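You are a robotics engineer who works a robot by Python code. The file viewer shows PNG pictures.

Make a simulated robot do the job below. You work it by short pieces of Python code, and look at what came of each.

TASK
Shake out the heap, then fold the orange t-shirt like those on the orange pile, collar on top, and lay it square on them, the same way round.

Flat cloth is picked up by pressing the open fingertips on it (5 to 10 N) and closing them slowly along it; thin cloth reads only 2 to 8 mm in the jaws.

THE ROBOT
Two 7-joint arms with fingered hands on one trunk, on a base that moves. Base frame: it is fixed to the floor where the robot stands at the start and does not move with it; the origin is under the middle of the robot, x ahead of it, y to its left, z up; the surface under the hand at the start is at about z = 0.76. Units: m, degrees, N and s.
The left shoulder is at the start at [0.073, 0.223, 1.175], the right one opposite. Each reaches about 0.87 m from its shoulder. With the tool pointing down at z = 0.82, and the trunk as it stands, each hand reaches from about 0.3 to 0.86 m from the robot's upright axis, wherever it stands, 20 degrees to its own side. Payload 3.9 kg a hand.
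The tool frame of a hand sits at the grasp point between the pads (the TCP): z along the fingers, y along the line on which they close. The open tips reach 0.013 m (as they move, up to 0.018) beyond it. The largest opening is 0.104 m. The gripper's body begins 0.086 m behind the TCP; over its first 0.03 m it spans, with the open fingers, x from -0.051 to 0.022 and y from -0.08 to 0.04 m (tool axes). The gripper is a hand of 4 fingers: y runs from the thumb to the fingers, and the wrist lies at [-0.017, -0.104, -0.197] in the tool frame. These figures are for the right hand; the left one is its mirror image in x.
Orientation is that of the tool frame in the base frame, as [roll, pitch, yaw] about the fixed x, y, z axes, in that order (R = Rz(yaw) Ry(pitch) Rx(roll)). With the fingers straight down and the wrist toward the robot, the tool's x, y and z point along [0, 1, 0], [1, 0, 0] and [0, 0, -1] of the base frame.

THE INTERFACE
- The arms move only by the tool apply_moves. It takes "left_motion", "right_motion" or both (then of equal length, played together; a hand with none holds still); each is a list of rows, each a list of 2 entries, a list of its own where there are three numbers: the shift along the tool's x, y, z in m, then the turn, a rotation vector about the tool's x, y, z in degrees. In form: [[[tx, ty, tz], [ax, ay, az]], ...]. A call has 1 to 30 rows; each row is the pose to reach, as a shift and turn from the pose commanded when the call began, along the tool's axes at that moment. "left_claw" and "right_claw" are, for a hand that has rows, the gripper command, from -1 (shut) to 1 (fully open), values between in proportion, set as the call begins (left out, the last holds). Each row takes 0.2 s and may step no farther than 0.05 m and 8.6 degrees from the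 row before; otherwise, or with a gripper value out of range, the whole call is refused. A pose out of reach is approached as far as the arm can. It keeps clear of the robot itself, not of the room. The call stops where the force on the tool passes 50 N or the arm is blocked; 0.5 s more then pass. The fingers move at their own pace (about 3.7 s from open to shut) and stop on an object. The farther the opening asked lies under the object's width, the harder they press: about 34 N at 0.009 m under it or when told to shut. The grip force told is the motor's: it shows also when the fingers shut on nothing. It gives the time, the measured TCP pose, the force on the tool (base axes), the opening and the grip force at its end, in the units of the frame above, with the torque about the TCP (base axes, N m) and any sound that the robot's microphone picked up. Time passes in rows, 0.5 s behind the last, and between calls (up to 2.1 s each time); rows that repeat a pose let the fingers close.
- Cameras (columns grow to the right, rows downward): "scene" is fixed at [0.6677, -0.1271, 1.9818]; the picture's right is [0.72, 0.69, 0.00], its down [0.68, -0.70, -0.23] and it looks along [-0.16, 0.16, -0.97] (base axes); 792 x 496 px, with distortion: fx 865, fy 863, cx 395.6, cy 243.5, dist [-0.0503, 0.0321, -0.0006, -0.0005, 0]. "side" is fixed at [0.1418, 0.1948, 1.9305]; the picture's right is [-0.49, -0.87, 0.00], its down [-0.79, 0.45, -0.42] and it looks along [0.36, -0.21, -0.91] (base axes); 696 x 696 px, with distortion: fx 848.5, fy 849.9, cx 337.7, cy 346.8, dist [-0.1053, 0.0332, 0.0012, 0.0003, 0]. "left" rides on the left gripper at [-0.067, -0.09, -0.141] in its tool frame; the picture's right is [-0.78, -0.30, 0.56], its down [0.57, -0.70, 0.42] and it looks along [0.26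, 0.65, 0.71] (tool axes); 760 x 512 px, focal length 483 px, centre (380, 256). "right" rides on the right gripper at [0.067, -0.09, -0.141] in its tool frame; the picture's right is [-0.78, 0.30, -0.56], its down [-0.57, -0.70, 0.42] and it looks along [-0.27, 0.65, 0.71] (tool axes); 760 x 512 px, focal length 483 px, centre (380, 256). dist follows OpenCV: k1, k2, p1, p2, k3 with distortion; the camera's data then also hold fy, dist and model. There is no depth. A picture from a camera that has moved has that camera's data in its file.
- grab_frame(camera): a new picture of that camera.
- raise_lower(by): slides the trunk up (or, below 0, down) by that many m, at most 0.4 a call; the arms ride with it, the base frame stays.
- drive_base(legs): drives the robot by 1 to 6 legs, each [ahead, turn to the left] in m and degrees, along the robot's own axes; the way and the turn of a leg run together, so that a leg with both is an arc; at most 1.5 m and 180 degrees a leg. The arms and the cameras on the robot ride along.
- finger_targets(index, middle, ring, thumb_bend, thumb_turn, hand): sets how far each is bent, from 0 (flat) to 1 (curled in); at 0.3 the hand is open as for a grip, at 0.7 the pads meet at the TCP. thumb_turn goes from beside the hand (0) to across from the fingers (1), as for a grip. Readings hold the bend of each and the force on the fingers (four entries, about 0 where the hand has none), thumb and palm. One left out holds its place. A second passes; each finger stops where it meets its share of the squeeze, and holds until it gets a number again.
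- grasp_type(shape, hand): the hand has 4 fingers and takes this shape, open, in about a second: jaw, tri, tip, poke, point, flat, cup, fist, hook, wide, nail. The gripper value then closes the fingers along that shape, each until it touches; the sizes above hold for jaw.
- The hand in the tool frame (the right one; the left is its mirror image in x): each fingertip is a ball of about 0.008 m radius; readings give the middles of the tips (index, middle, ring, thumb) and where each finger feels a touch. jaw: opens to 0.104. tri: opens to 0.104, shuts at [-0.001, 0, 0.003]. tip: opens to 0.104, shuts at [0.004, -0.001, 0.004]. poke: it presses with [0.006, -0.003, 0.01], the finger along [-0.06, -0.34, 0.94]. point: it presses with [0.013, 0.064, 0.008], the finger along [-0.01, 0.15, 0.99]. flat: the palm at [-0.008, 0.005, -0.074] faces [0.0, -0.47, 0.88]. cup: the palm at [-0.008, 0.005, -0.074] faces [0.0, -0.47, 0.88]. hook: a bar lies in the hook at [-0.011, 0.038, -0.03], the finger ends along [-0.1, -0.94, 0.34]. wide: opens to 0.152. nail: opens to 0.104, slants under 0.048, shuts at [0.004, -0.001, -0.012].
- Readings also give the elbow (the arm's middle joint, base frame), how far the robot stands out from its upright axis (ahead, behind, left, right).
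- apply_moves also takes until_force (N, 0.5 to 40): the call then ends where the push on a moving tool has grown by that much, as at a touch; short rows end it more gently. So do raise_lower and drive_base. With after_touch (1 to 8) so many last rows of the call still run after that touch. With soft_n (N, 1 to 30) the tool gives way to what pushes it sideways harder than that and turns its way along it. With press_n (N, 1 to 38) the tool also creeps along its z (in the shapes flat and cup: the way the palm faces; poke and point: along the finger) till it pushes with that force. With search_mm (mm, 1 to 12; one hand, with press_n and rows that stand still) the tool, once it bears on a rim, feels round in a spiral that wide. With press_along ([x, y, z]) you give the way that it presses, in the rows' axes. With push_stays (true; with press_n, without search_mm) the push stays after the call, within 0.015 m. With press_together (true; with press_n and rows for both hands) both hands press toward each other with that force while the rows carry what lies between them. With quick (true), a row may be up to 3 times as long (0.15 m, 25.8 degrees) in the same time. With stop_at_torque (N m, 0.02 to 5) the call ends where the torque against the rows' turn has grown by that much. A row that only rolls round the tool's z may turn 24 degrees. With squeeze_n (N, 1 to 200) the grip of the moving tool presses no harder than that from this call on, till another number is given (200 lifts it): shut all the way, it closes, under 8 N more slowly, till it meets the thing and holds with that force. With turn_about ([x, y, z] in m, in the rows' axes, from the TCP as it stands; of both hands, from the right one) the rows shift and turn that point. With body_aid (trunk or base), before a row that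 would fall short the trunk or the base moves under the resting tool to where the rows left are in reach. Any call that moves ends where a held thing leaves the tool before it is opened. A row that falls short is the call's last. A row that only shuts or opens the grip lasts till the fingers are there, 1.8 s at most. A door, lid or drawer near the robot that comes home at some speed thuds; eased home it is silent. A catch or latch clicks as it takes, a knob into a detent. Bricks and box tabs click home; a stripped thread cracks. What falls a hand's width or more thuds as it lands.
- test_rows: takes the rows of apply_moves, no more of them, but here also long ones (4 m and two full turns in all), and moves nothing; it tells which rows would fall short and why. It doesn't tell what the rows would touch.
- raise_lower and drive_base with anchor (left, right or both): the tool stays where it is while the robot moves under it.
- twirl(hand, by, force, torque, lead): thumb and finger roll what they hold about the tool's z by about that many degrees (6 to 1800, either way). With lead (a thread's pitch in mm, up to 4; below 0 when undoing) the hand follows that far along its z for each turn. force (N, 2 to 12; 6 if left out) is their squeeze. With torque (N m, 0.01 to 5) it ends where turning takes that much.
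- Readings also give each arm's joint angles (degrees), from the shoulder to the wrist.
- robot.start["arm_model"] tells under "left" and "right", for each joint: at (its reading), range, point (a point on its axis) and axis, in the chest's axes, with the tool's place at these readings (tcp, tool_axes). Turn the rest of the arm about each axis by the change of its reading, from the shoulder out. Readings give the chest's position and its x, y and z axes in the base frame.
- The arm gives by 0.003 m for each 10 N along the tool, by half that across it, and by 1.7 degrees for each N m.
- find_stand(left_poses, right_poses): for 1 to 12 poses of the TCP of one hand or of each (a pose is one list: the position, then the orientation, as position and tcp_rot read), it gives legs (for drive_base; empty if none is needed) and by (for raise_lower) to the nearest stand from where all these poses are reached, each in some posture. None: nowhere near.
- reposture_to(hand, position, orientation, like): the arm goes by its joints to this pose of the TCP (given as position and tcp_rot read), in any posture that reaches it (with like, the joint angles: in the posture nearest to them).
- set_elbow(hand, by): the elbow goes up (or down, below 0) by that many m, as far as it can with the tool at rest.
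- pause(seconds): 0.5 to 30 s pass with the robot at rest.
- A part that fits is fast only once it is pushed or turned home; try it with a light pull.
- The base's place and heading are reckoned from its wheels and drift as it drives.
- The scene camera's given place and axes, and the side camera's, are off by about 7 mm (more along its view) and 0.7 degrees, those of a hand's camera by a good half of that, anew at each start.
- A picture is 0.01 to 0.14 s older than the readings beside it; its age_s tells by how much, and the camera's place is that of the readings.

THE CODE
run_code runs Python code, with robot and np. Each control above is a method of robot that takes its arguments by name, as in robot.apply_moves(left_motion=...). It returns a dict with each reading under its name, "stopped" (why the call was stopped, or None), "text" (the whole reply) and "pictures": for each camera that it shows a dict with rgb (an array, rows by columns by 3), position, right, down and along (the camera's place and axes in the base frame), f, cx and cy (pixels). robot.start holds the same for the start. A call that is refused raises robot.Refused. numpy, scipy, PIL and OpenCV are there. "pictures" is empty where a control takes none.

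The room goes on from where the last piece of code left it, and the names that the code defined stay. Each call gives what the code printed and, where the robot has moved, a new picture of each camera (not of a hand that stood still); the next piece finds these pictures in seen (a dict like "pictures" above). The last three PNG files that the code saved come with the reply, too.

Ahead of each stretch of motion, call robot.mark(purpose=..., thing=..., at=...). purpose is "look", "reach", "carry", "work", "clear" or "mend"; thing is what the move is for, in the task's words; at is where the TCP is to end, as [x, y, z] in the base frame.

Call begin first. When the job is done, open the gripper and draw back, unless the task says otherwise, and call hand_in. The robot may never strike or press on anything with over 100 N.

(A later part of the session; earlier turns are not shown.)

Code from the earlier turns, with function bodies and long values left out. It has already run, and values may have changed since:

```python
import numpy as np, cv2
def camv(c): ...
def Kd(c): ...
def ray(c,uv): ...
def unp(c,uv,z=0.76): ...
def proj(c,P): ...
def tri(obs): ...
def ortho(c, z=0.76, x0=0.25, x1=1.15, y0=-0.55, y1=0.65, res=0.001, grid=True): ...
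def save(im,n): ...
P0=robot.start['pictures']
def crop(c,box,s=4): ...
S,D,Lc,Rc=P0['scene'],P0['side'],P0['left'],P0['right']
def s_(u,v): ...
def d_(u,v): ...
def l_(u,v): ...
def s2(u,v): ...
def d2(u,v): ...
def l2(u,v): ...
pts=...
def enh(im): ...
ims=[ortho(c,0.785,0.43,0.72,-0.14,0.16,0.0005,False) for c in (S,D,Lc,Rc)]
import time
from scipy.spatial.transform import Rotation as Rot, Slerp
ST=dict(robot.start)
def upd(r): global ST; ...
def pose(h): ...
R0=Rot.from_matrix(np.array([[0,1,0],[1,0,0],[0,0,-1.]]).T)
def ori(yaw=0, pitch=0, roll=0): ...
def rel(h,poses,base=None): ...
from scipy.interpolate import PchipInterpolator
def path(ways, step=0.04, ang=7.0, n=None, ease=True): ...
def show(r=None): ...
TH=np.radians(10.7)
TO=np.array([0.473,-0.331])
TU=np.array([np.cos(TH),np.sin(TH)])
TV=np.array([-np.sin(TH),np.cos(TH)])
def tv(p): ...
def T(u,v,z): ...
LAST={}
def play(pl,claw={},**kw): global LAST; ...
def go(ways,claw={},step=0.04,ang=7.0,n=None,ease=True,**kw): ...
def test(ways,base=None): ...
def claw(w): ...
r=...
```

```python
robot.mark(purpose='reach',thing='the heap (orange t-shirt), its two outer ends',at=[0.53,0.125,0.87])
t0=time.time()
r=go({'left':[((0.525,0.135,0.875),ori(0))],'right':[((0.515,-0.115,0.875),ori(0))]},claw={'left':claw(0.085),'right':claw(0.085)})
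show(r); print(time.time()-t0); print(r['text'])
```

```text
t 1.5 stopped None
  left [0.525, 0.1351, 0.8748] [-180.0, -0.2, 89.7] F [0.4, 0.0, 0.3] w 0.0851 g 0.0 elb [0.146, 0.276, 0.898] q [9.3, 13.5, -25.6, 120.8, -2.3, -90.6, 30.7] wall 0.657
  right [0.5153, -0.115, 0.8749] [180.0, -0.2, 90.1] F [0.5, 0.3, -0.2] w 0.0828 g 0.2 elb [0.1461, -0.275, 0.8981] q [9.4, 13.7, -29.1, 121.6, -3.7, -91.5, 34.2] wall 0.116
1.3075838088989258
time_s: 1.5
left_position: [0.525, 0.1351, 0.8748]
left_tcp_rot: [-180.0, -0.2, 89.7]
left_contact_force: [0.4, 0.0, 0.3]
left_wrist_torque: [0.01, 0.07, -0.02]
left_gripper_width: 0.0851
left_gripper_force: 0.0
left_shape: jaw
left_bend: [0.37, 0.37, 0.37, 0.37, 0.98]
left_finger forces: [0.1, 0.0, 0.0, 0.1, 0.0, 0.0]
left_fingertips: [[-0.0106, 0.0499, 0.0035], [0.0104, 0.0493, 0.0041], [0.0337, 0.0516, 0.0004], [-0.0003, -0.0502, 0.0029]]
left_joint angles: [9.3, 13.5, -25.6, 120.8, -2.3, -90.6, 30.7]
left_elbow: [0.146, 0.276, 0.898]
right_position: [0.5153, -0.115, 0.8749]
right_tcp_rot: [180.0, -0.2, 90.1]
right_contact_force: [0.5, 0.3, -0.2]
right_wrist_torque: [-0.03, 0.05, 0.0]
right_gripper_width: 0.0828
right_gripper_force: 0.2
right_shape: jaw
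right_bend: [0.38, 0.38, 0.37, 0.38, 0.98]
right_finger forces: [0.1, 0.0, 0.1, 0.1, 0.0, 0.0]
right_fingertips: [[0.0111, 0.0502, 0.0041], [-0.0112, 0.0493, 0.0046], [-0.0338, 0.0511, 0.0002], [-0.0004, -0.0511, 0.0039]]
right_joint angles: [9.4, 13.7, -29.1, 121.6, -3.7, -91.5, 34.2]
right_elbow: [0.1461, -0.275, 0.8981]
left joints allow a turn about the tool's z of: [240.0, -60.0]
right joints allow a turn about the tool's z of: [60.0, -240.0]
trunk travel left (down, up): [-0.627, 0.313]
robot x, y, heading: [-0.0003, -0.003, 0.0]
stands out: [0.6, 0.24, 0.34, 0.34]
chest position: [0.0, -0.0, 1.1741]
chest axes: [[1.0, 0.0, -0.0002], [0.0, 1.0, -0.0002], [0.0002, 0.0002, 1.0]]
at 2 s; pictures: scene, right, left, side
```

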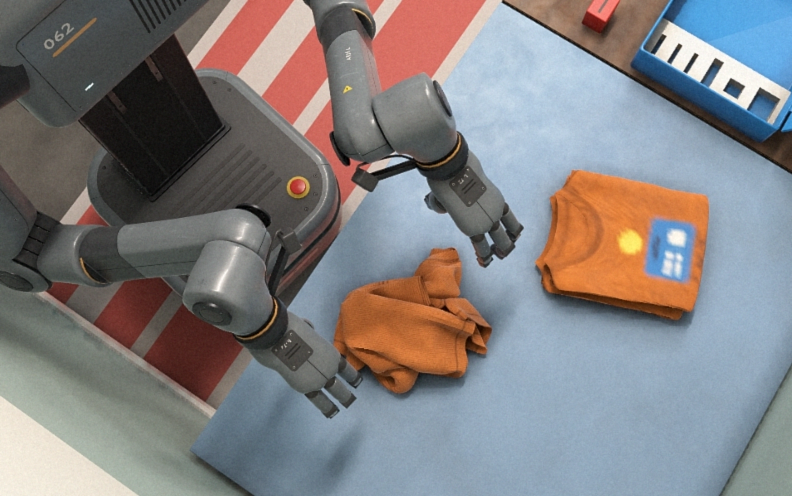

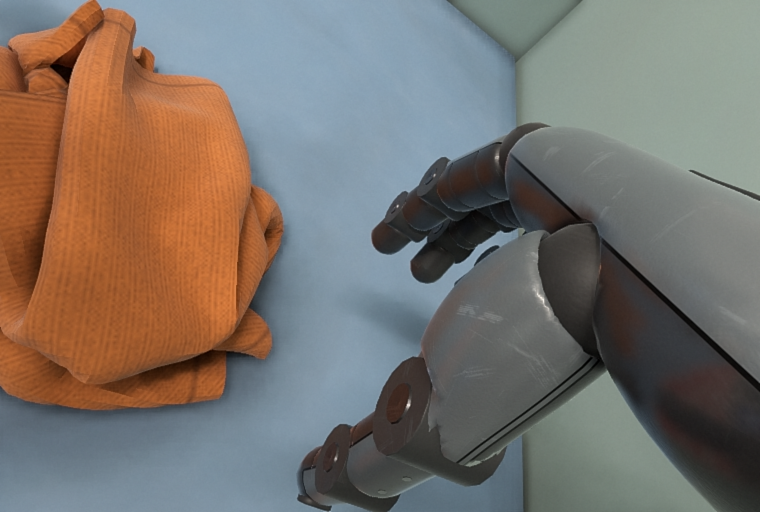

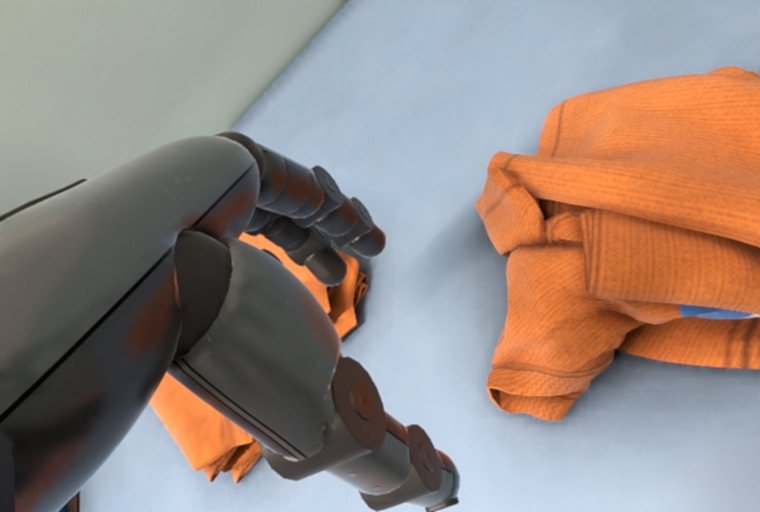

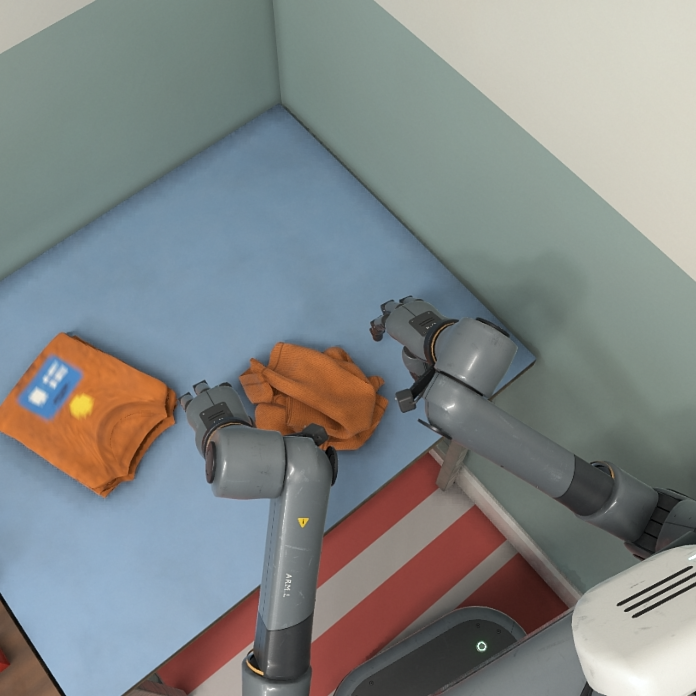

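```python
P1=dict(seen)
save(enh(crop(P1['left'],(460,130,760,440),3.5)),'l.png')
save(enh(crop(P1['right'],(0,0,300,430),3)),'r.png')
L1,R1=P1['left'],P1['right']
print(tri([(L1,(488,383)),(Lc,l2(908,682))]))
print(tri([(L1,(590,292)),(Lc,l2(1160,435)),(S,s2(400,185))]))
print(tri([(R1,(224,396)),(Rc,(133,357))]), tri([(R1,(224,396)),(Rc,(133,357)),(S,s2(55,485)),(D,d2(1432,362))]))
print(tri([(R1,(266,358)),(Rc,(172,329))]),tri([(R1,(266,358)),(Rc,(172,329)),(S,s2(100,572)),(D,d2(1415,290))]))
print(tri([(S,(191,451)),(D,(537,359))]))
print(tri([(R1,(516,61)),(Rc,(440,80)),(D,(283,105))]))
```

```text
(array([0.53808495, 0.13152528, 0.76816458]), [array([-0.1, -0. ]), array([0. , 0.1])])
(array([0.5347496 , 0.06015007, 0.80507113]), [array([ 2.1, -4. ]), array([-0.1,  1.9]), array([ 0.5, -0.6])])
(array([ 0.50342971, -0.08942895,  0.78313498]), [array([-1.1,  2.2]), array([ 0.9, -1.5])]) (array([ 0.51257856, -0.09446071,  0.74539584]), [array([-6.8,  6.8]), array([4.8, 6.2]), array([-0.4, -2. ]), array([-4.2, -4.3])])
(array([ 0.53246189, -0.09897251,  0.78090458]), [array([-0.1,  0.3]), array([ 0.1, -0.2])]) (array([ 0.54442787, -0.10505536,  0.74305101]), [array([-6.9,  6.3]), array([3.5, 7.3]), array([-0.9, -2.7]), array([-4.8, -6. ])])
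(array([ 0.46119858, -0.34452987,  0.7053261 ]), [array([-3.2,  0.7]), array([-2.9,  0.1])])
(array([ 1.05175283, -0.20386937,  0.77963003]), [array([ 2.6, -1.3]), array([2.4, 3.7]), array([-3.7,  2.2])])
at 2 s; pictures: l.png, r.png
```

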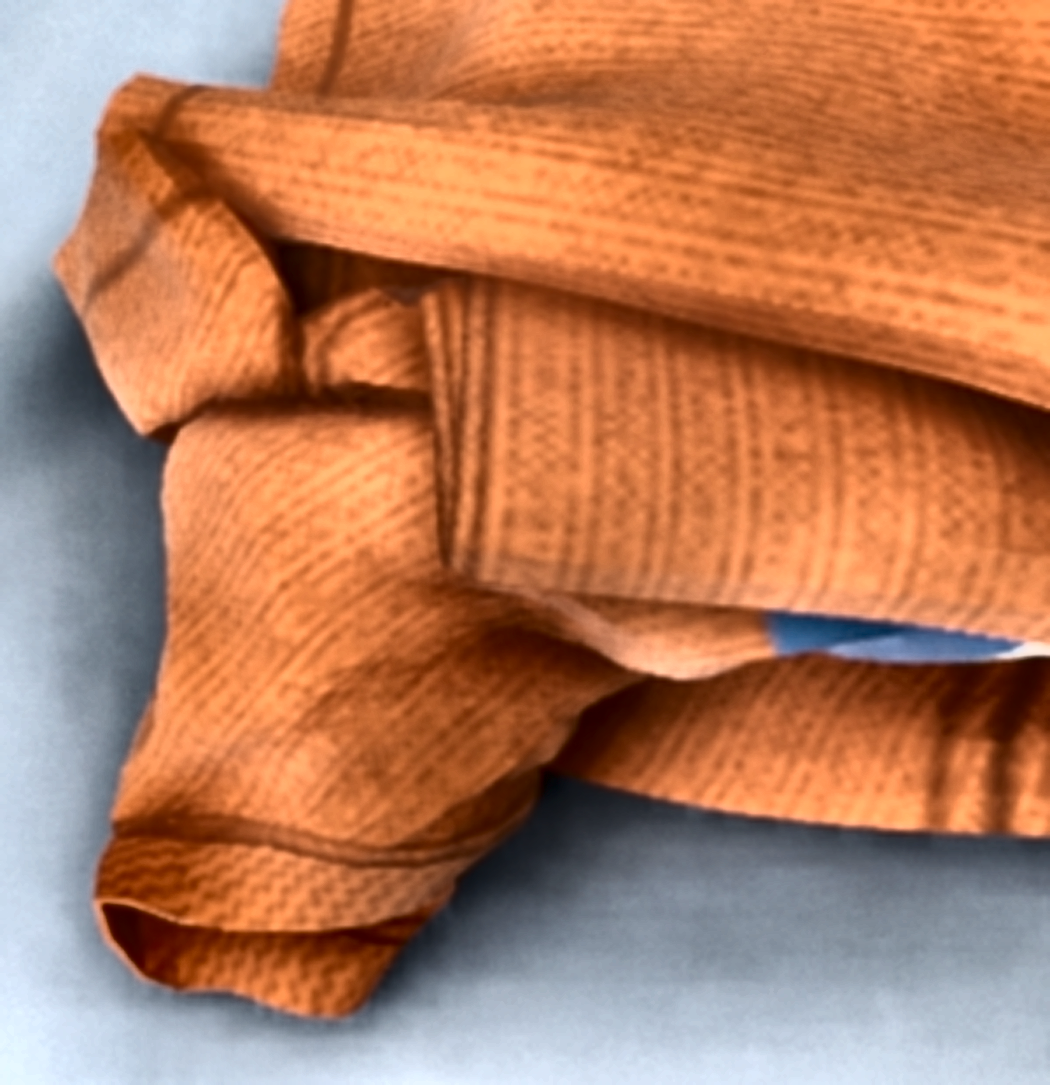

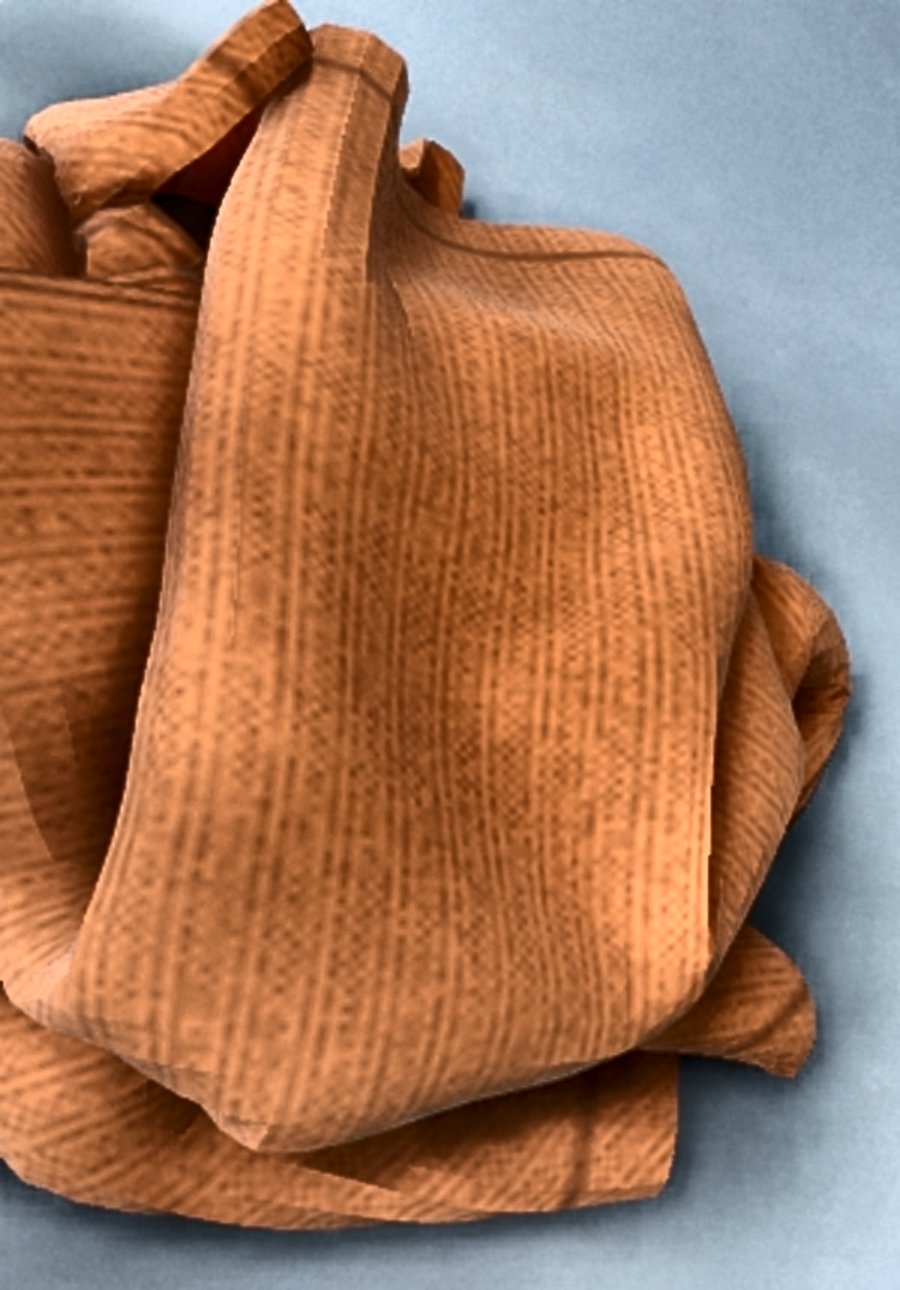

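```python
def tips(h,st=None):
    st=st or ST
    p=np.array(st[h+'_position']); r=Rot.from_euler('xyz',st[h+'_tcp_rot'],degrees=True)
    return p+r.apply(np.array(st[h+'_fingertips']))
def mk(c,box,s,P=(),col=(0,255,0),e=False,tick=10):
    im=crop(c,box,s).copy()
    if e: im=enh(im)
    if len(P):
        for uv in proj(c,P):
            cv2.circle(im,(int((uv[0]-box[0]+.5)*s),int((uv[1]-box[1]+.5)*s)),3,col,-1)
    for u in range(-(-box[0]//tick)*tick,box[2],tick):
        x=int((u-box[0]+.5)*s); cv2.line(im,(x,0),(x,6),(255,255,0),1); cv2.putText(im,str(u),(x-12,18),0,0.35,(255,255,0),1)
    for v in range(-(-box[1]//tick)*tick,box[3],tick):
        y=int((v-box[1]+.5)*s); cv2.line(im,(0,y),(6,y),(255,255,0),1); cv2.putText(im,str(v),(8,y+4),0,0.35,(255,255,0),1)
    return im
ST1=dict(ST)
tp=np.vstack([tips('left'),tips('right')])
a=mk(P1['scene'],(420,180,530,290),5,tp); b=mk(P1['scene'],(280,330,390,440),5,tp)
c=mk(P1['side'],(160,350,270,460),5,tp); d=mk(P1['side'],(350,270,460,380),5,tp)
save(np.vstack([np.hstack([a,b]),np.hstack([c,d])]),'tips.png')
ims=[mk(S,(435,290,505,360),8,e=True),mk(D,(230,345,300,415),8,e=True),mk(Lc,(550,90,662,202),5,e=True),mk(L1,(470,145,582,257),5,e=True),mk(Rc,(0,50,112,162),5,e=True),mk(R1,(20,0,160,140),4,e=True)]
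save(np.vstack([np.hstack(ims[:3]),np.hstack(ims[3:])]),'A.png')
```

```text
at 2 s; pictures: tips.png, A.png
```

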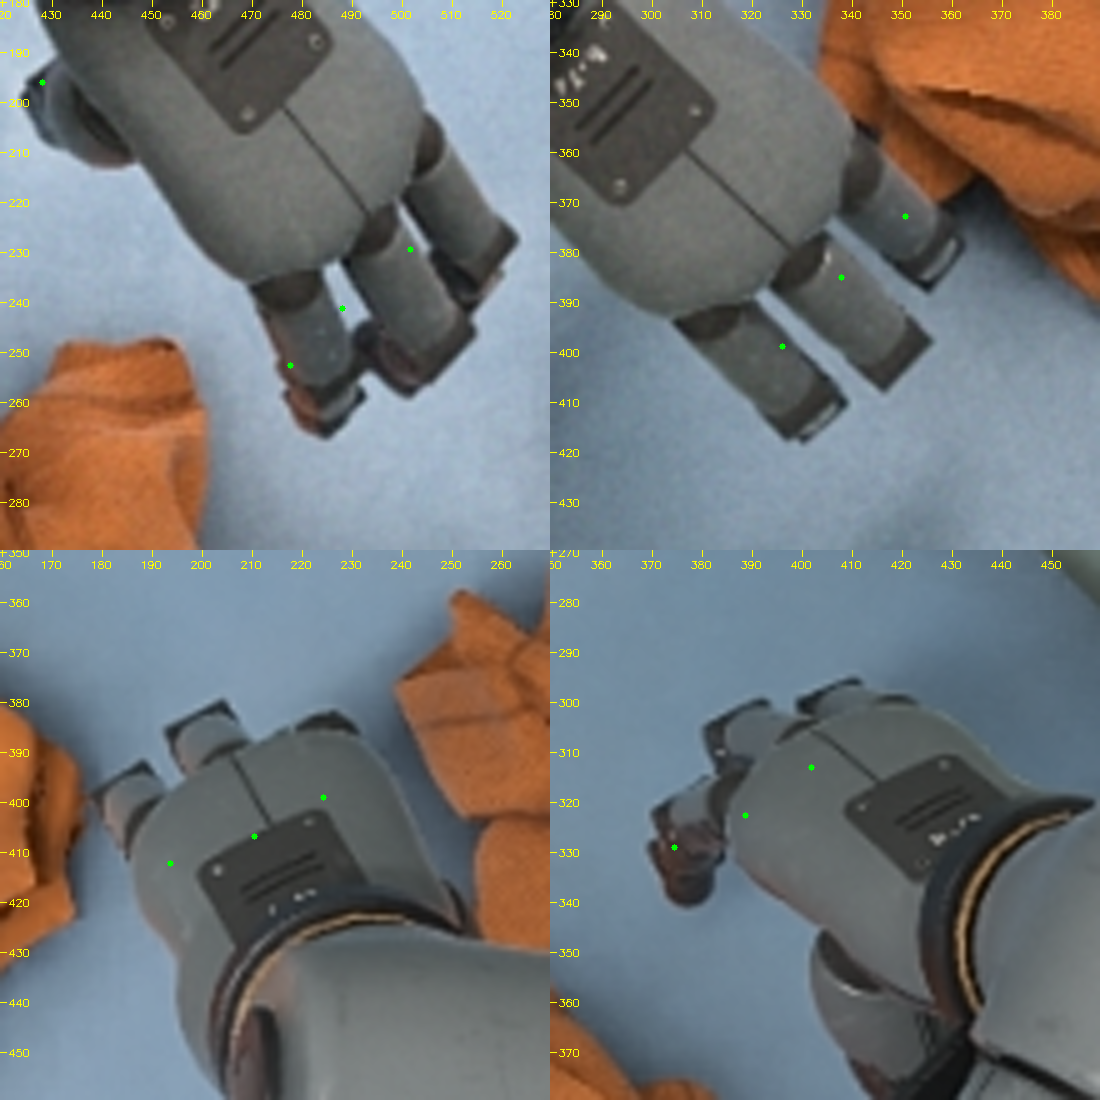

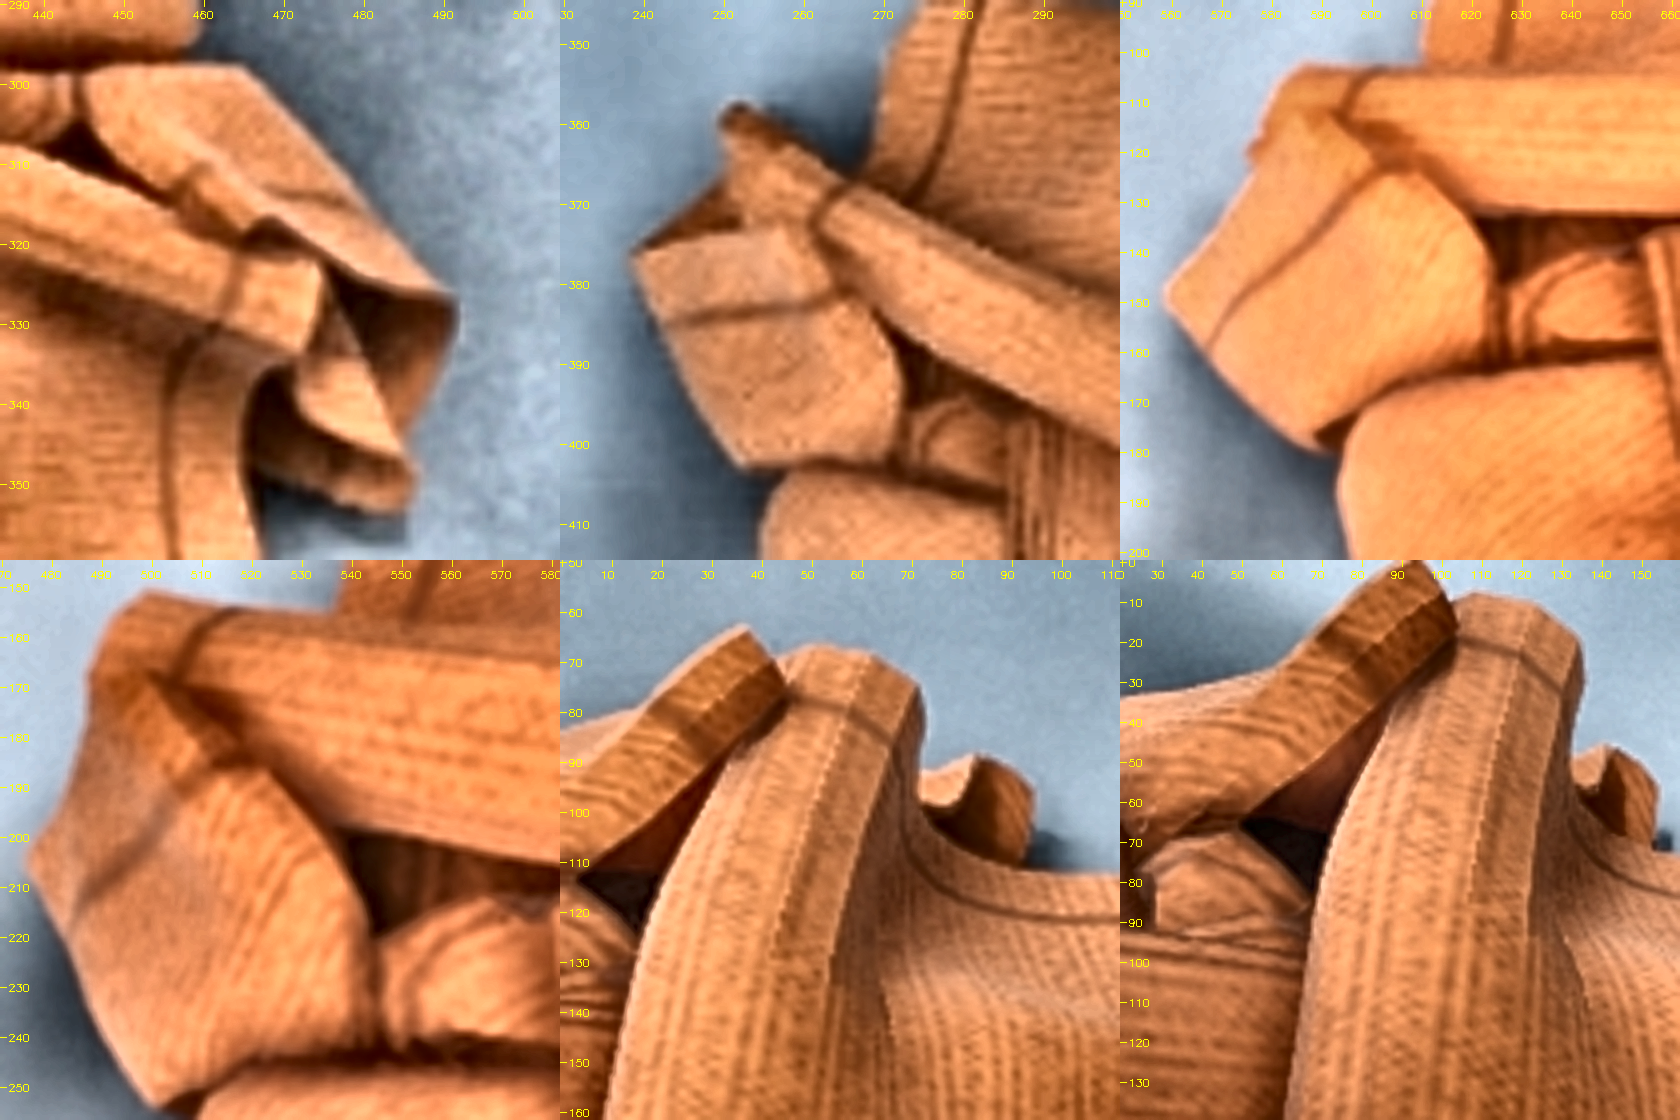

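```python
from scipy.optimize import least_squares
CORR={k:np.zeros(6) for k in ('scene','side','left','right')}
def fix(c,name,x=None):
    x=CORR[name] if x is None else x
    p,R=camv(c); U,_,Vt=np.linalg.svd(R); R=U@Vt
    p2=p+x[:3]@R; R2=Rot.from_rotvec(x[3:]).as_matrix()@R
    o=dict(c); o['position']=p2; o['right'],o['down'],o['along']=R2
    return o
V={'S':(S,'scene'),'D':(D,'side'),'L0':(Lc,'left'),'L1':(L1,'left'),'R0':(Rc,'right'),'R1':(R1,'right')}
OBS={
'f1':dict(S=(491.5,326.5),D=(238.5,376),L0=(558.5,149),L1=(474.5,204)),
'f2':dict(S=(481,316),D=(243,385),L0=(568,160),L1=(484,216)),
'f3':dict(S=(465,297.5),D=(252.5,402.5),L0=(589,179),L1=(500,253)),
'f4':dict(S=(464,322),D=(262,372),L0=(594,112),L1=(505,167),R1=(103,19),R0=(45,77)),
'f5':dict(S=(468,317),D=(258,373),L0=(592,112),L1=(500,167),R0=(39,65)),
'f6':dict(S=(485,346),R0=(83,89),R1=(141,46)),
'a':dict(S=(420,276.25),D=(287.5,425),L0=(666.7,185),L1=(590,292)),
'e':dict(L1=(488,387),L0=(582,267),S=(455,248),D=(243.7,455)),
'c':dict(R1=(222,398),R0=(133,358),S=(333.7,351),D=(388,400.5)),
'c2':dict(R1=(265,359),R0=(171.5,330),S=(345.5,373.5),D=(383.7,382.5)),
'yellow':dict(S=s_(440,367),D=d_(1166,345)),'white':dict(S=s_(627,350),D=d_(993,308)),
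'collarR':dict(S=s_(98,437),D=d_(1507,383),L0=l_(560,272)),
'lowcollarR':dict(S=s_(63,455),D=d_(1540,410),L0=l_(613,308)),
'farR':dict(S=s_(690,643),D=d_(1090,50),L0=l_(192,60)),
'TNR':dict(S=(191,451),D=(537,359)),
'TFR':dict(R1=(516,61),R0=(440,80),D=(283,105)),
}
KN=[('D',tips('right')[0],(377,336),2.0)]
ONT={'TNR':0.76,'TFR':0.76}
def ba():
    names=list(OBS); X0=np.array([tri([(V[k][0],uv) for k,uv in OBS[n].items()])[0] for n in names])
    ks=list(CORR)
    def f(x):
        C={k:x[6*i:6*i+6] for i,k in enumerate(ks)}; X=x[24:].reshape(-1,3); res=[]
        cams={k:fix(c,nm,C[nm]) for k,(c,nm) in V.items()}
        for n,Xi in zip(names,X):
            for k,uv in OBS[n].items(): res+=list((proj(cams[k],Xi)[0]-uv)/(1.0 if k in 'SD' else 2.0))
            if n in ONT: res.append((Xi[2]-ONT[n])/0.004)
        for k,Xi,uv,s in KN: res+=list((proj(cams[k],Xi)[0]-uv)/s)
        for k in ks:
            s=1 if k in('scene','side') else 0.6
            res+=list(C[k][:3]/(np.array([0.005,0.005,0.009])*s))+list(C[k][3:]/(np.radians(0.45)*s))
        return np.array(res)
    o=least_squares(f,np.r_[np.zeros(24),X0.ravel()],loss='soft_l1',x_scale=0.01)
    for i,k in enumerate(ks): CORR[k]=o.x[6*i:6*i+6]; print(k,(CORR[k][:3]*1000).round(1),np.degrees(CORR[k][3:]).round(2))
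    X=dict(zip(names,o.x[24:].reshape(-1,3)))
    for n in names: print(n,X[n].round(4),{k:(proj(fix(*V[k]),X[n])[0]-uv).round(0).tolist() for k,uv in OBS[n].items()})
    return X
X=ba()
a=mk(fix(L1,'left'),(260,160,500,512),3,tips('left')); b=mk(fix(R1,'right'),(260,160,500,512),3,tips('right'))
save(np.hstack([a,b]),'t.png')
```

```text
scene [-0.5 -1.3  0.6] [-0.28  0.13 -0.82]
side [ 0.9 -2.2  0.3] [-0.33  0.23  0.48]
left [-2.2 -2.9 -5.4] [ 0.01 -0.13  0.03]
right [-2.5  2.8  4.9] [ 0.24 -0.51  0.  ]
f1 [0.6462 0.0825 0.7732] {'S': [0.0, 0.0], 'D': [0.0, 1.0], 'L0': [0.0, -0.0], 'L1': [-0.0, -0.0]}
f2 [0.6264 0.0825 0.7806] {'S': [1.0, 0.0], 'D': [1.0, 0.0], 'L0': [1.0, -3.0], 'L1': [-1.0, 2.0]}
f3 [0.5921 0.0848 0.7882] {'S': [0.0, 0.0], 'D': [0.0, 1.0], 'L0': [-1.0, -1.0], 'L1': [0.0, -0.0]}
f4 [0.6157 0.0548 0.8189] {'S': [1.0, -0.0], 'D': [0.0, 0.0], 'L0': [1.0, 1.0], 'L1': [0.0, -1.0], 'R1': [-0.0, -0.0], 'R0': [1.0, 0.0]}
f5 [0.6144 0.0595 0.8251] {'S': [-1.0, 1.0], 'D': [1.0, 0.0], 'L0': [-4.0, 1.0], 'L1': [-5.0, -1.0], 'R0': [-1.0, 1.0]}
f6 [0.6578 0.0543 0.7778] {'S': [-0.0, 0.0], 'R0': [0.0, -0.0], 'R1': [-1.0, -0.0]}
a [0.5288 0.0599 0.8195] {'S': [0.0, -1.0], 'D': [-1.0, -1.0], 'L0': [1.0, 1.0], 'L1': [1.0, -1.0]}
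e [0.5329 0.1297 0.7798] {'L1': [-1.0, 0.0], 'L0': [2.0, 1.0], 'S': [0.0, 0.0], 'D': [-0.0, -1.0]}
c [ 0.5074 -0.094   0.7667] {'R1': [-0.0, 0.0], 'R0': [1.0, -1.0], 'S': [-0.0, 0.0], 'D': [0.0, 0.0]}
c2 [ 0.5399 -0.1051  0.7581] {'R1': [-2.0, 0.0], 'R0': [1.0, 0.0], 'S': [-0.0, -0.0], 'D': [-0.0, -1.0]}
yellow [0.7094 0.3058 0.7865] {'S': [0.0, -0.0], 'D': [0.0, 0.0]}
white [0.7546 0.3571 0.7854] {'S': [0.0, -0.0], 'D': [0.0, 0.0]}
collarR [0.6367 0.2027 0.7848] {'S': [-0.0, 0.0], 'D': [-0.0, 0.0], 'L0': [-0.0, -0.0]}
lowcollarR [0.6314 0.1964 0.7609] {'S': [0.0, -0.0], 'D': [-0.0, 0.0], 'L0': [2.0, -1.0]}
farR [0.8361 0.2875 0.7894] {'S': [-1.0, -0.0], 'D': [-1.0, -1.0], 'L0': [1.0, 1.0]}
TNR [ 0.4588 -0.3289  0.7588] {'S': [-0.0, -0.0], 'D': [-0.0, -0.0]}
TFR [ 1.0843 -0.2164  0.7606] {'R1': [-0.0, -1.0], 'R0': [3.0, 3.0], 'D': [-0.0, 0.0]}
at 2 s; pictures: t.png
```

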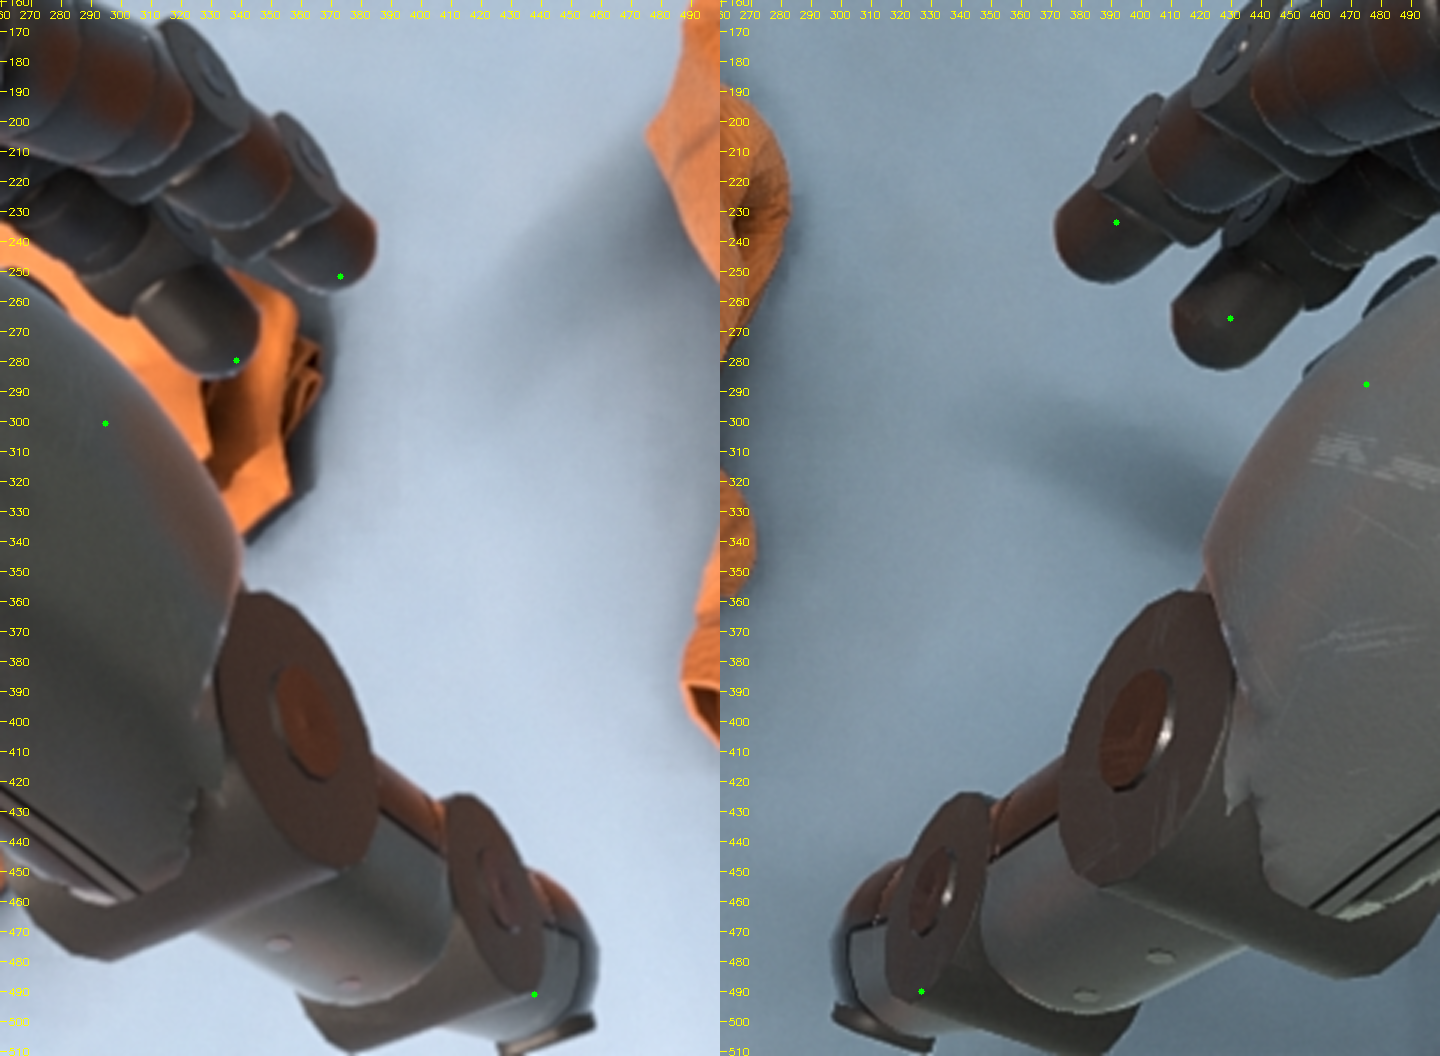

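```python
ims=[enh(ortho(fix(c,n),0.765,0.46,0.62,-0.13,0.03,0.00025,False)) for c,n in ((R1,'right'),(Rc,'right'),(S,'scene'),(D,'side'))]
save(np.vstack([np.hstack(ims[:2]),np.hstack(ims[2:])]),'B.png')
```

```text
at 2 s; pictures: B.png
```

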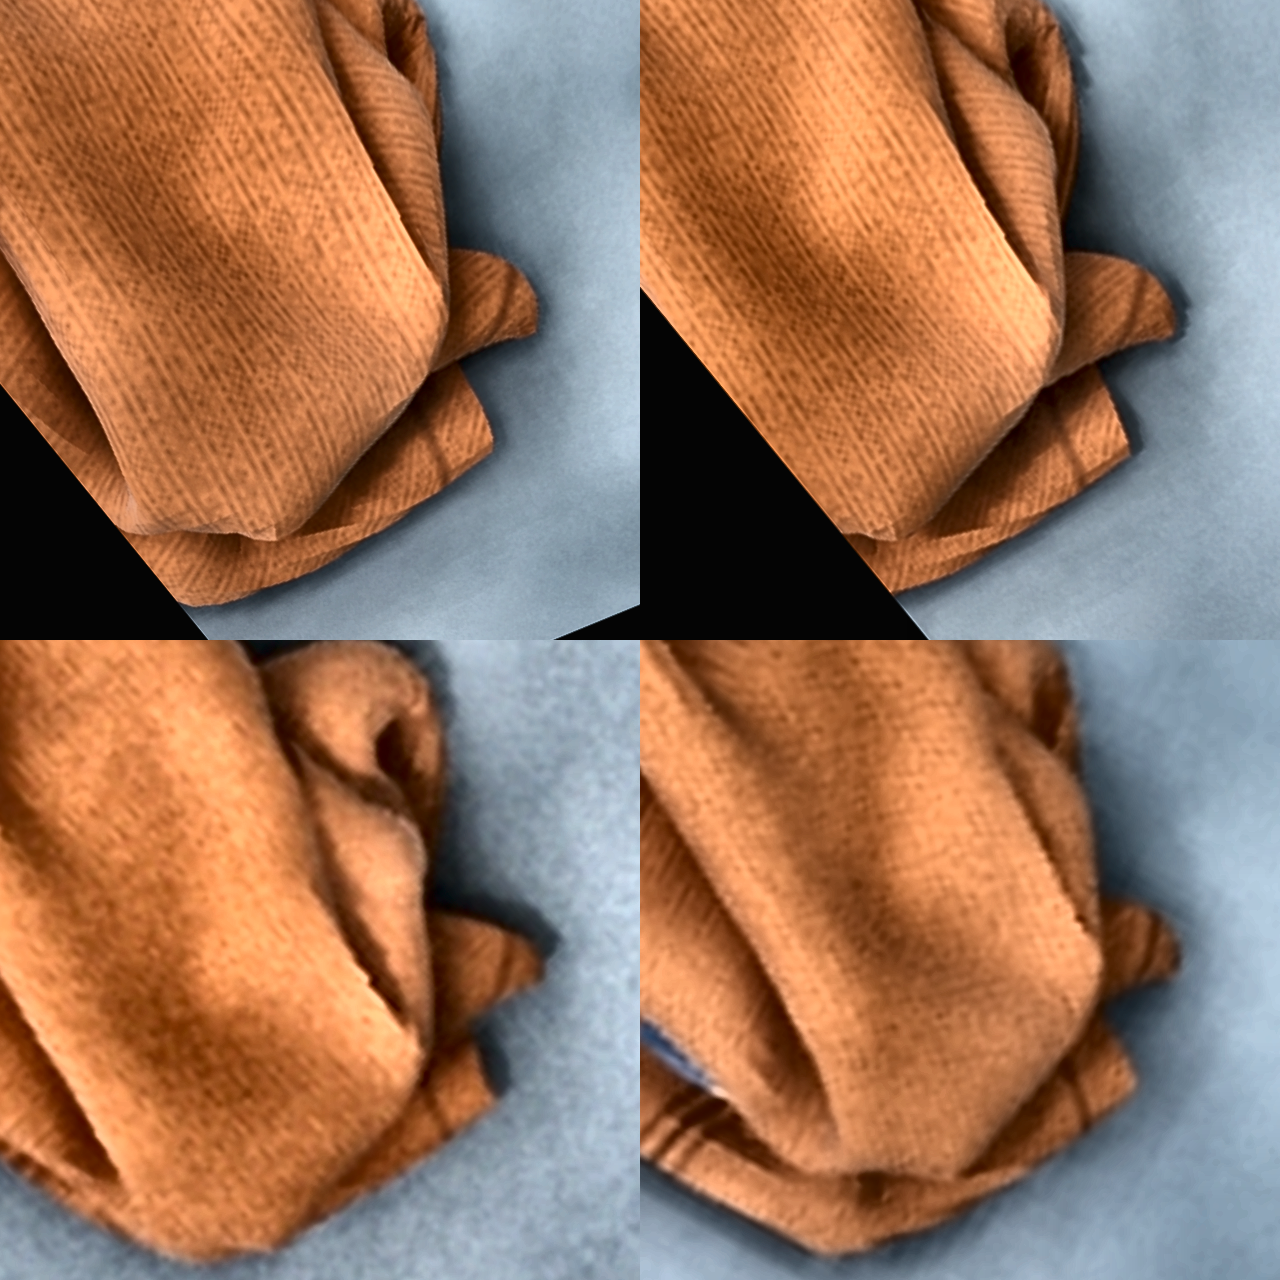

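```python
def down(hs,d=0.03,f=4,n=6):
    pl={}
    for h in hs:
        p,r=pose(h); pl[h]=[(p+np.array([0,0,-d*(i+1)/n]),r) for i in range(n)]
    return play(pl,until_force=f)
def still(hs,n,claws={},**kw):
    a={h+'_motion':[[[0,0,0],[0,0,0]]]*n for h in hs}
    for h,c in claws.items(): a[h+'_claw']=c
    global LAST
    LAST=upd(robot.apply_moves(**a,**kw)); return LAST
robot.mark(purpose='reach',thing='sleeve cuff of the orange t-shirt in the heap',at=[0.637,0.077,0.772])
r=go({'left':[((0.622,0.092,0.855),ori(0)),((0.637,0.077,0.787),ori(0))]},claw={'left':claw(0.052)},step=0.035)
show(r); PA=dict(r['pictures'])
r=down(['left'],0.03,4); show(r); print(r['text'][:300]); print(ST['left_finger forces'],tips('left'))
save(PA['left']['rgb'],'pre.png')
```

```text
t 3.1 stopped None
  left [0.6374, 0.0773, 0.7872] [180.0, 0.0, 90.2] F [0.3, -0.4, -0.2] w 0.0509 g 0.1 elb [0.231, 0.259, 0.932] q [26.9, 13.1, -34.2, 85.5, 1.8, -71.0, 42.8] wall 0.625
  right [0.5151, -0.1151, 0.8751] [180.0, -0.2, 90.1] F [0.0, -0.2, -0.1] w 0.084 g 0.1 elb [0.1461, -0.275, 0.8981] q [9.4, 13.7, -29.2, 121.7, -3.8, -91.4, 34.2] wall 0.116
t 4.8 stopped stopped in row 5 (left hand): the force on the tool changed by as much as was asked; the commanded pose now lies on the row's line, as far along as the tool got
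  left [0.637, 0.0769, 0.7705] [-179.9, 0.1, 90.2] F [0.3, 0.1, 1.0] w 0.0517 g 0.0 elb [0.2281, 0.257, 0.929] q [26.3, 12.7, -34.7, 83.3, 1.1, -68.5, 43.3] wall 0.623
  right [0.5149, -0.115, 0.8749] [180.0, -0.2, 90.1] F [0.1, 0.0, -0.1] w 0.084 g 0.0 elb [0.1461, -0.275, 0.8981] q [9.3, 13.7, -29.2, 121.6, -3.8, -91.4, 34.2] wall 0.116
time_s: 4.8
left_position: [0.637, 0.0769, 0.7705]
left_tcp_rot: [-179.9, 0.1, 90.2]
left_contact_force: [0.3, 0.1, 1.0]
left_wrist_torque: [0.01, 0.1, -0.02]
left_gripper_width: 0.0517
left_gripper_force: 0.0
left_shape: jaw
left_bend: [0.5, 0.5, 0.5, 0.5, 1.0]
left_finger forces: [0.0, 0.0, 0.1, 0
[0.0, 0.0, 0.1, 0.0, 0.0, 0.1] [[0.67032473 0.06760833 0.7659583 ]
 [0.66935422 0.08810608 0.76652409]
 [0.67128717 0.10921955 0.77028376]
 [0.60139592 0.07697216 0.76846179]]
Traceback (most recent call last):
  File "code11", line 16, in <module>
    save(PA['left']['rgb'],'pre.png')
         ~~^^^^^^^^
KeyError: 'left'
at 5 s; pictures: scene, left, side
```

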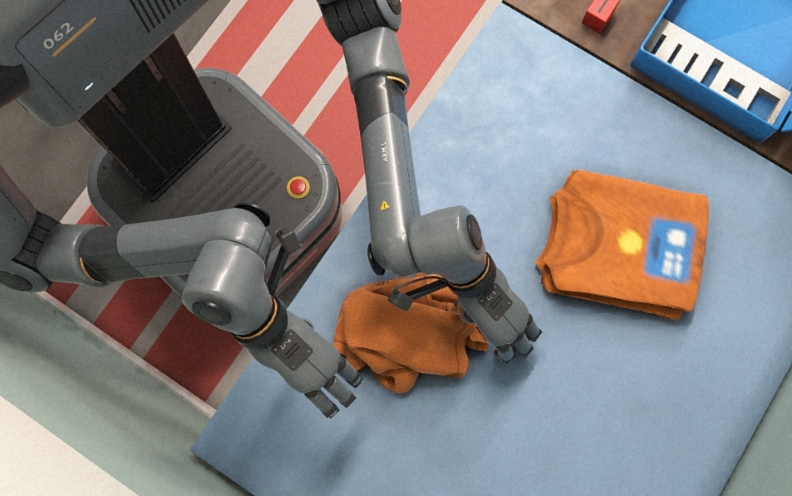

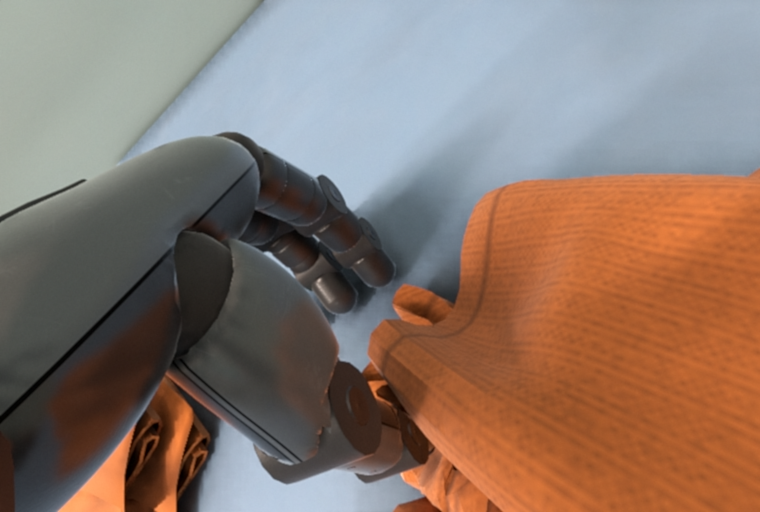

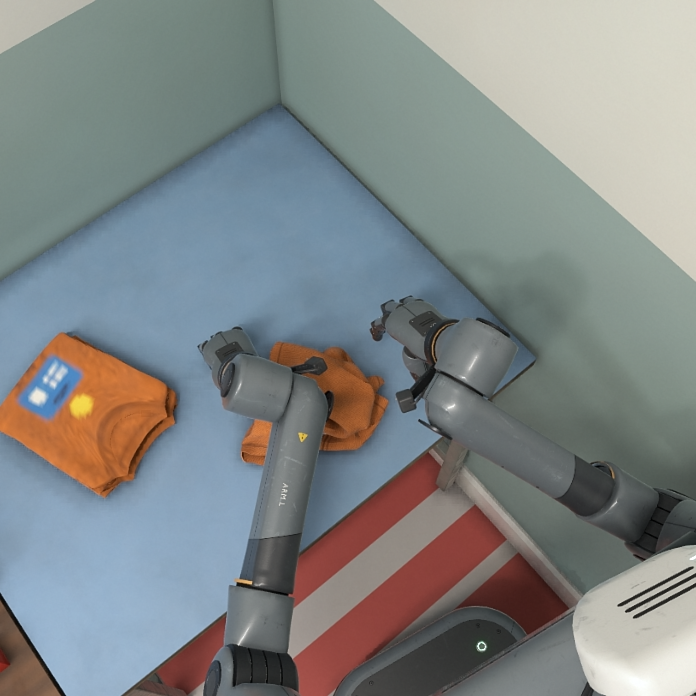

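```python
c=fix(seen['left'],'left')
a=mk(c,(280,230,520,512),3,np.vstack([tips('left'),X['f1'],X['f6'],X['f5'],[0.637,0.077,0.758]]),e=True)
rr=robot.grab_frame(camera='right'); print(rr.keys())
c2=fix(rr['pictures']['right'],'right')
b=mk(c2,(0,0,240,282),3,tips('left'),e=True)
save(np.hstack([a,b]),'t.png')
save(mk(fix(seen['scene'],'scene'),(430,280,560,400),6,tips('left')),'u.png')
```

```text
dict_keys(['stopped', 'text', 'taken', 'pictures'])
at 5 s; pictures: t.png, u.png
```

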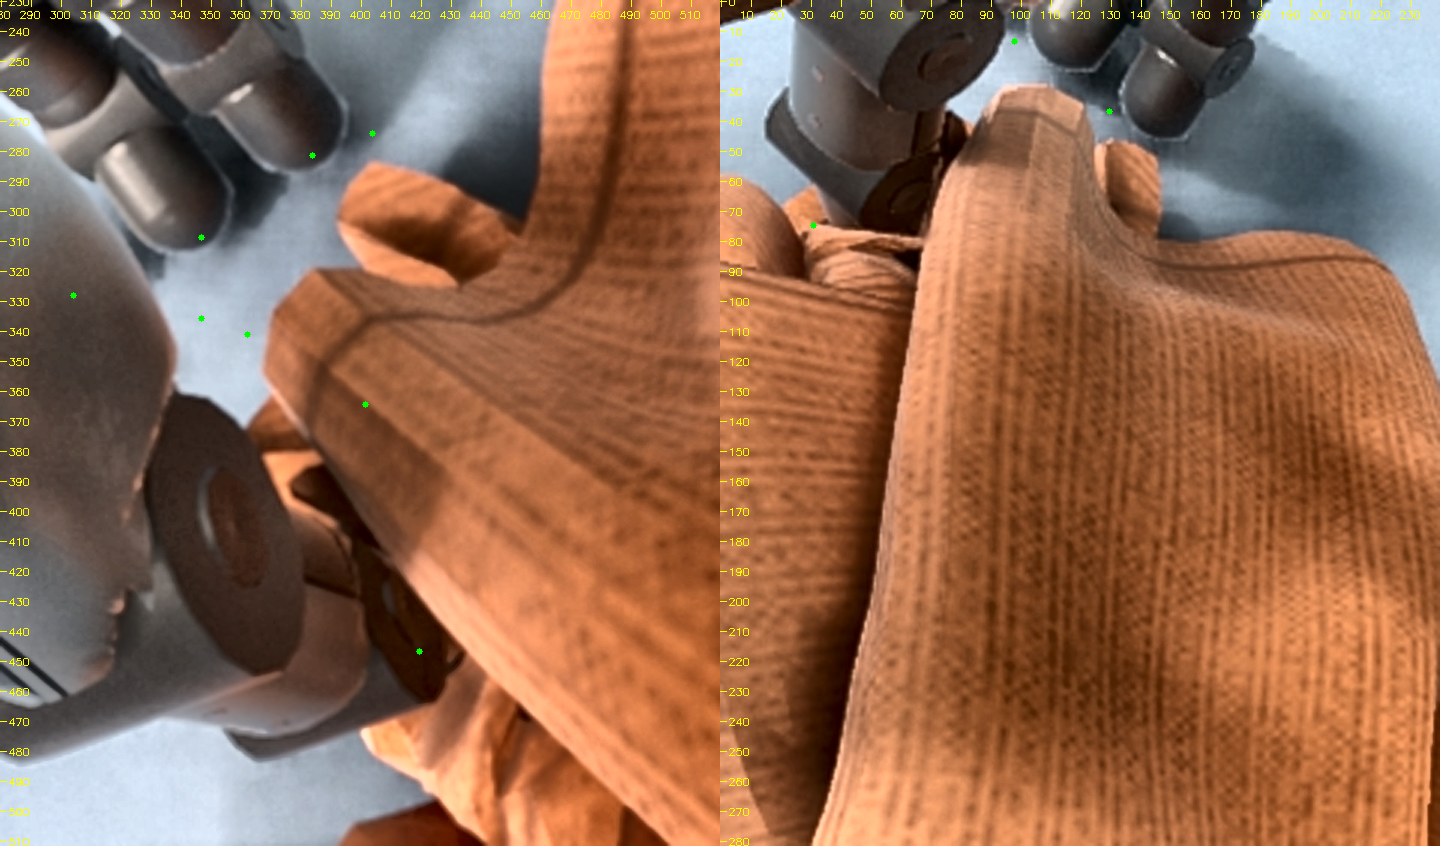

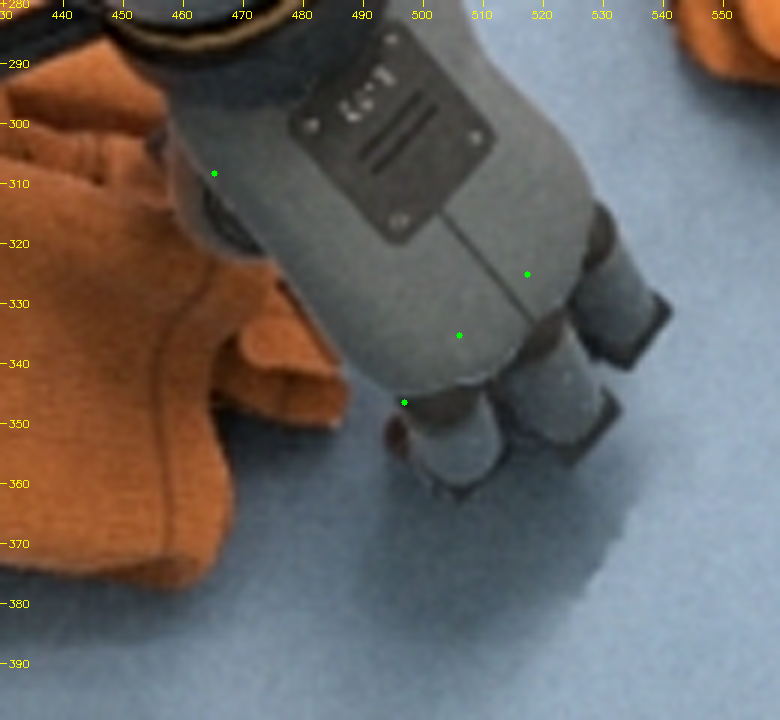

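```python
r=upd(robot.apply_moves(left_motion=[[[0.004,0,0],[0,0,0]]]+[[[0.008,0,0],[0,0,0]]]*2,press_n=6)); show(r); print(ST['left_finger forces'])
r=still(['left'],9,{'left':-1},press_n=6); show(r); print(r['text'][:200]); print(ST['left_finger forces'],ST['left_fingertips'])
```

```text
t 5.8 stopped None
  left [0.6377, 0.0834, 0.7697] [180.0, 0.2, 90.2] F [-0.3, -1.3, 5.5] w 0.0517 g 0.1 elb [0.2269, 0.2611, 0.929] q [25.9, 13.3, -34.2, 83.6, 1.5, -68.0, 42.8] wall 0.627
  right [0.5144, -0.1153, 0.8752] [180.0, -0.2, 90.1] F [0.1, -0.1, -0.5] w 0.084 g 0.1 elb [0.1461, -0.275, 0.8981] q [9.3, 13.7, -29.2, 121.6, -3.8, -91.4, 34.2] wall 0.116
[0.1, 0.0, 0.1, 0.0, 0.0, 0.0]
t 10.0 stopped None
  left [0.6369, 0.0839, 0.7683] [179.8, 0.2, 90.2] F [-0.4, -0.8, 5.6] w 0.0 g 34.1 elb [0.2259, 0.2611, 0.9279] q [25.7, 13.4, -34.3, 83.6, 1.3, -67.7, 42.9] wall 0.628
  right [0.5142, -0.1152, 0.8754] [179.9, -0.2, 90.1] F [0.2, 0.0, -0.4] w 0.084 g 0.0 elb [0.1461, -0.275, 0.8981] q [9.3, 13.7, -29.2, 121.6, -3.8, -91.4, 34.2] wall 0.116
time_s: 10.0
left_position: [0.6369, 0.0839, 0.7683]
left_tcp_rot: [179.8, 0.2, 90.2]
left_contact_force: [-0.4, -0.8, 5.6]
left_mean force: [-0.39, -0.81, 5.18]
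left_wrist_torque: [0.04, 0.05, 0.02]

[0.0, 0.0, 0.1, 0.0, 0.0, 0.1] [[-0.007, -0.0013, 0.0027], [0.0107, 0.0029, 0.0043], [0.029, 0.0005, 0.0006], [0.0017, -0.0082, 0.0021]]
at 10 s; pictures: scene, left, side
```

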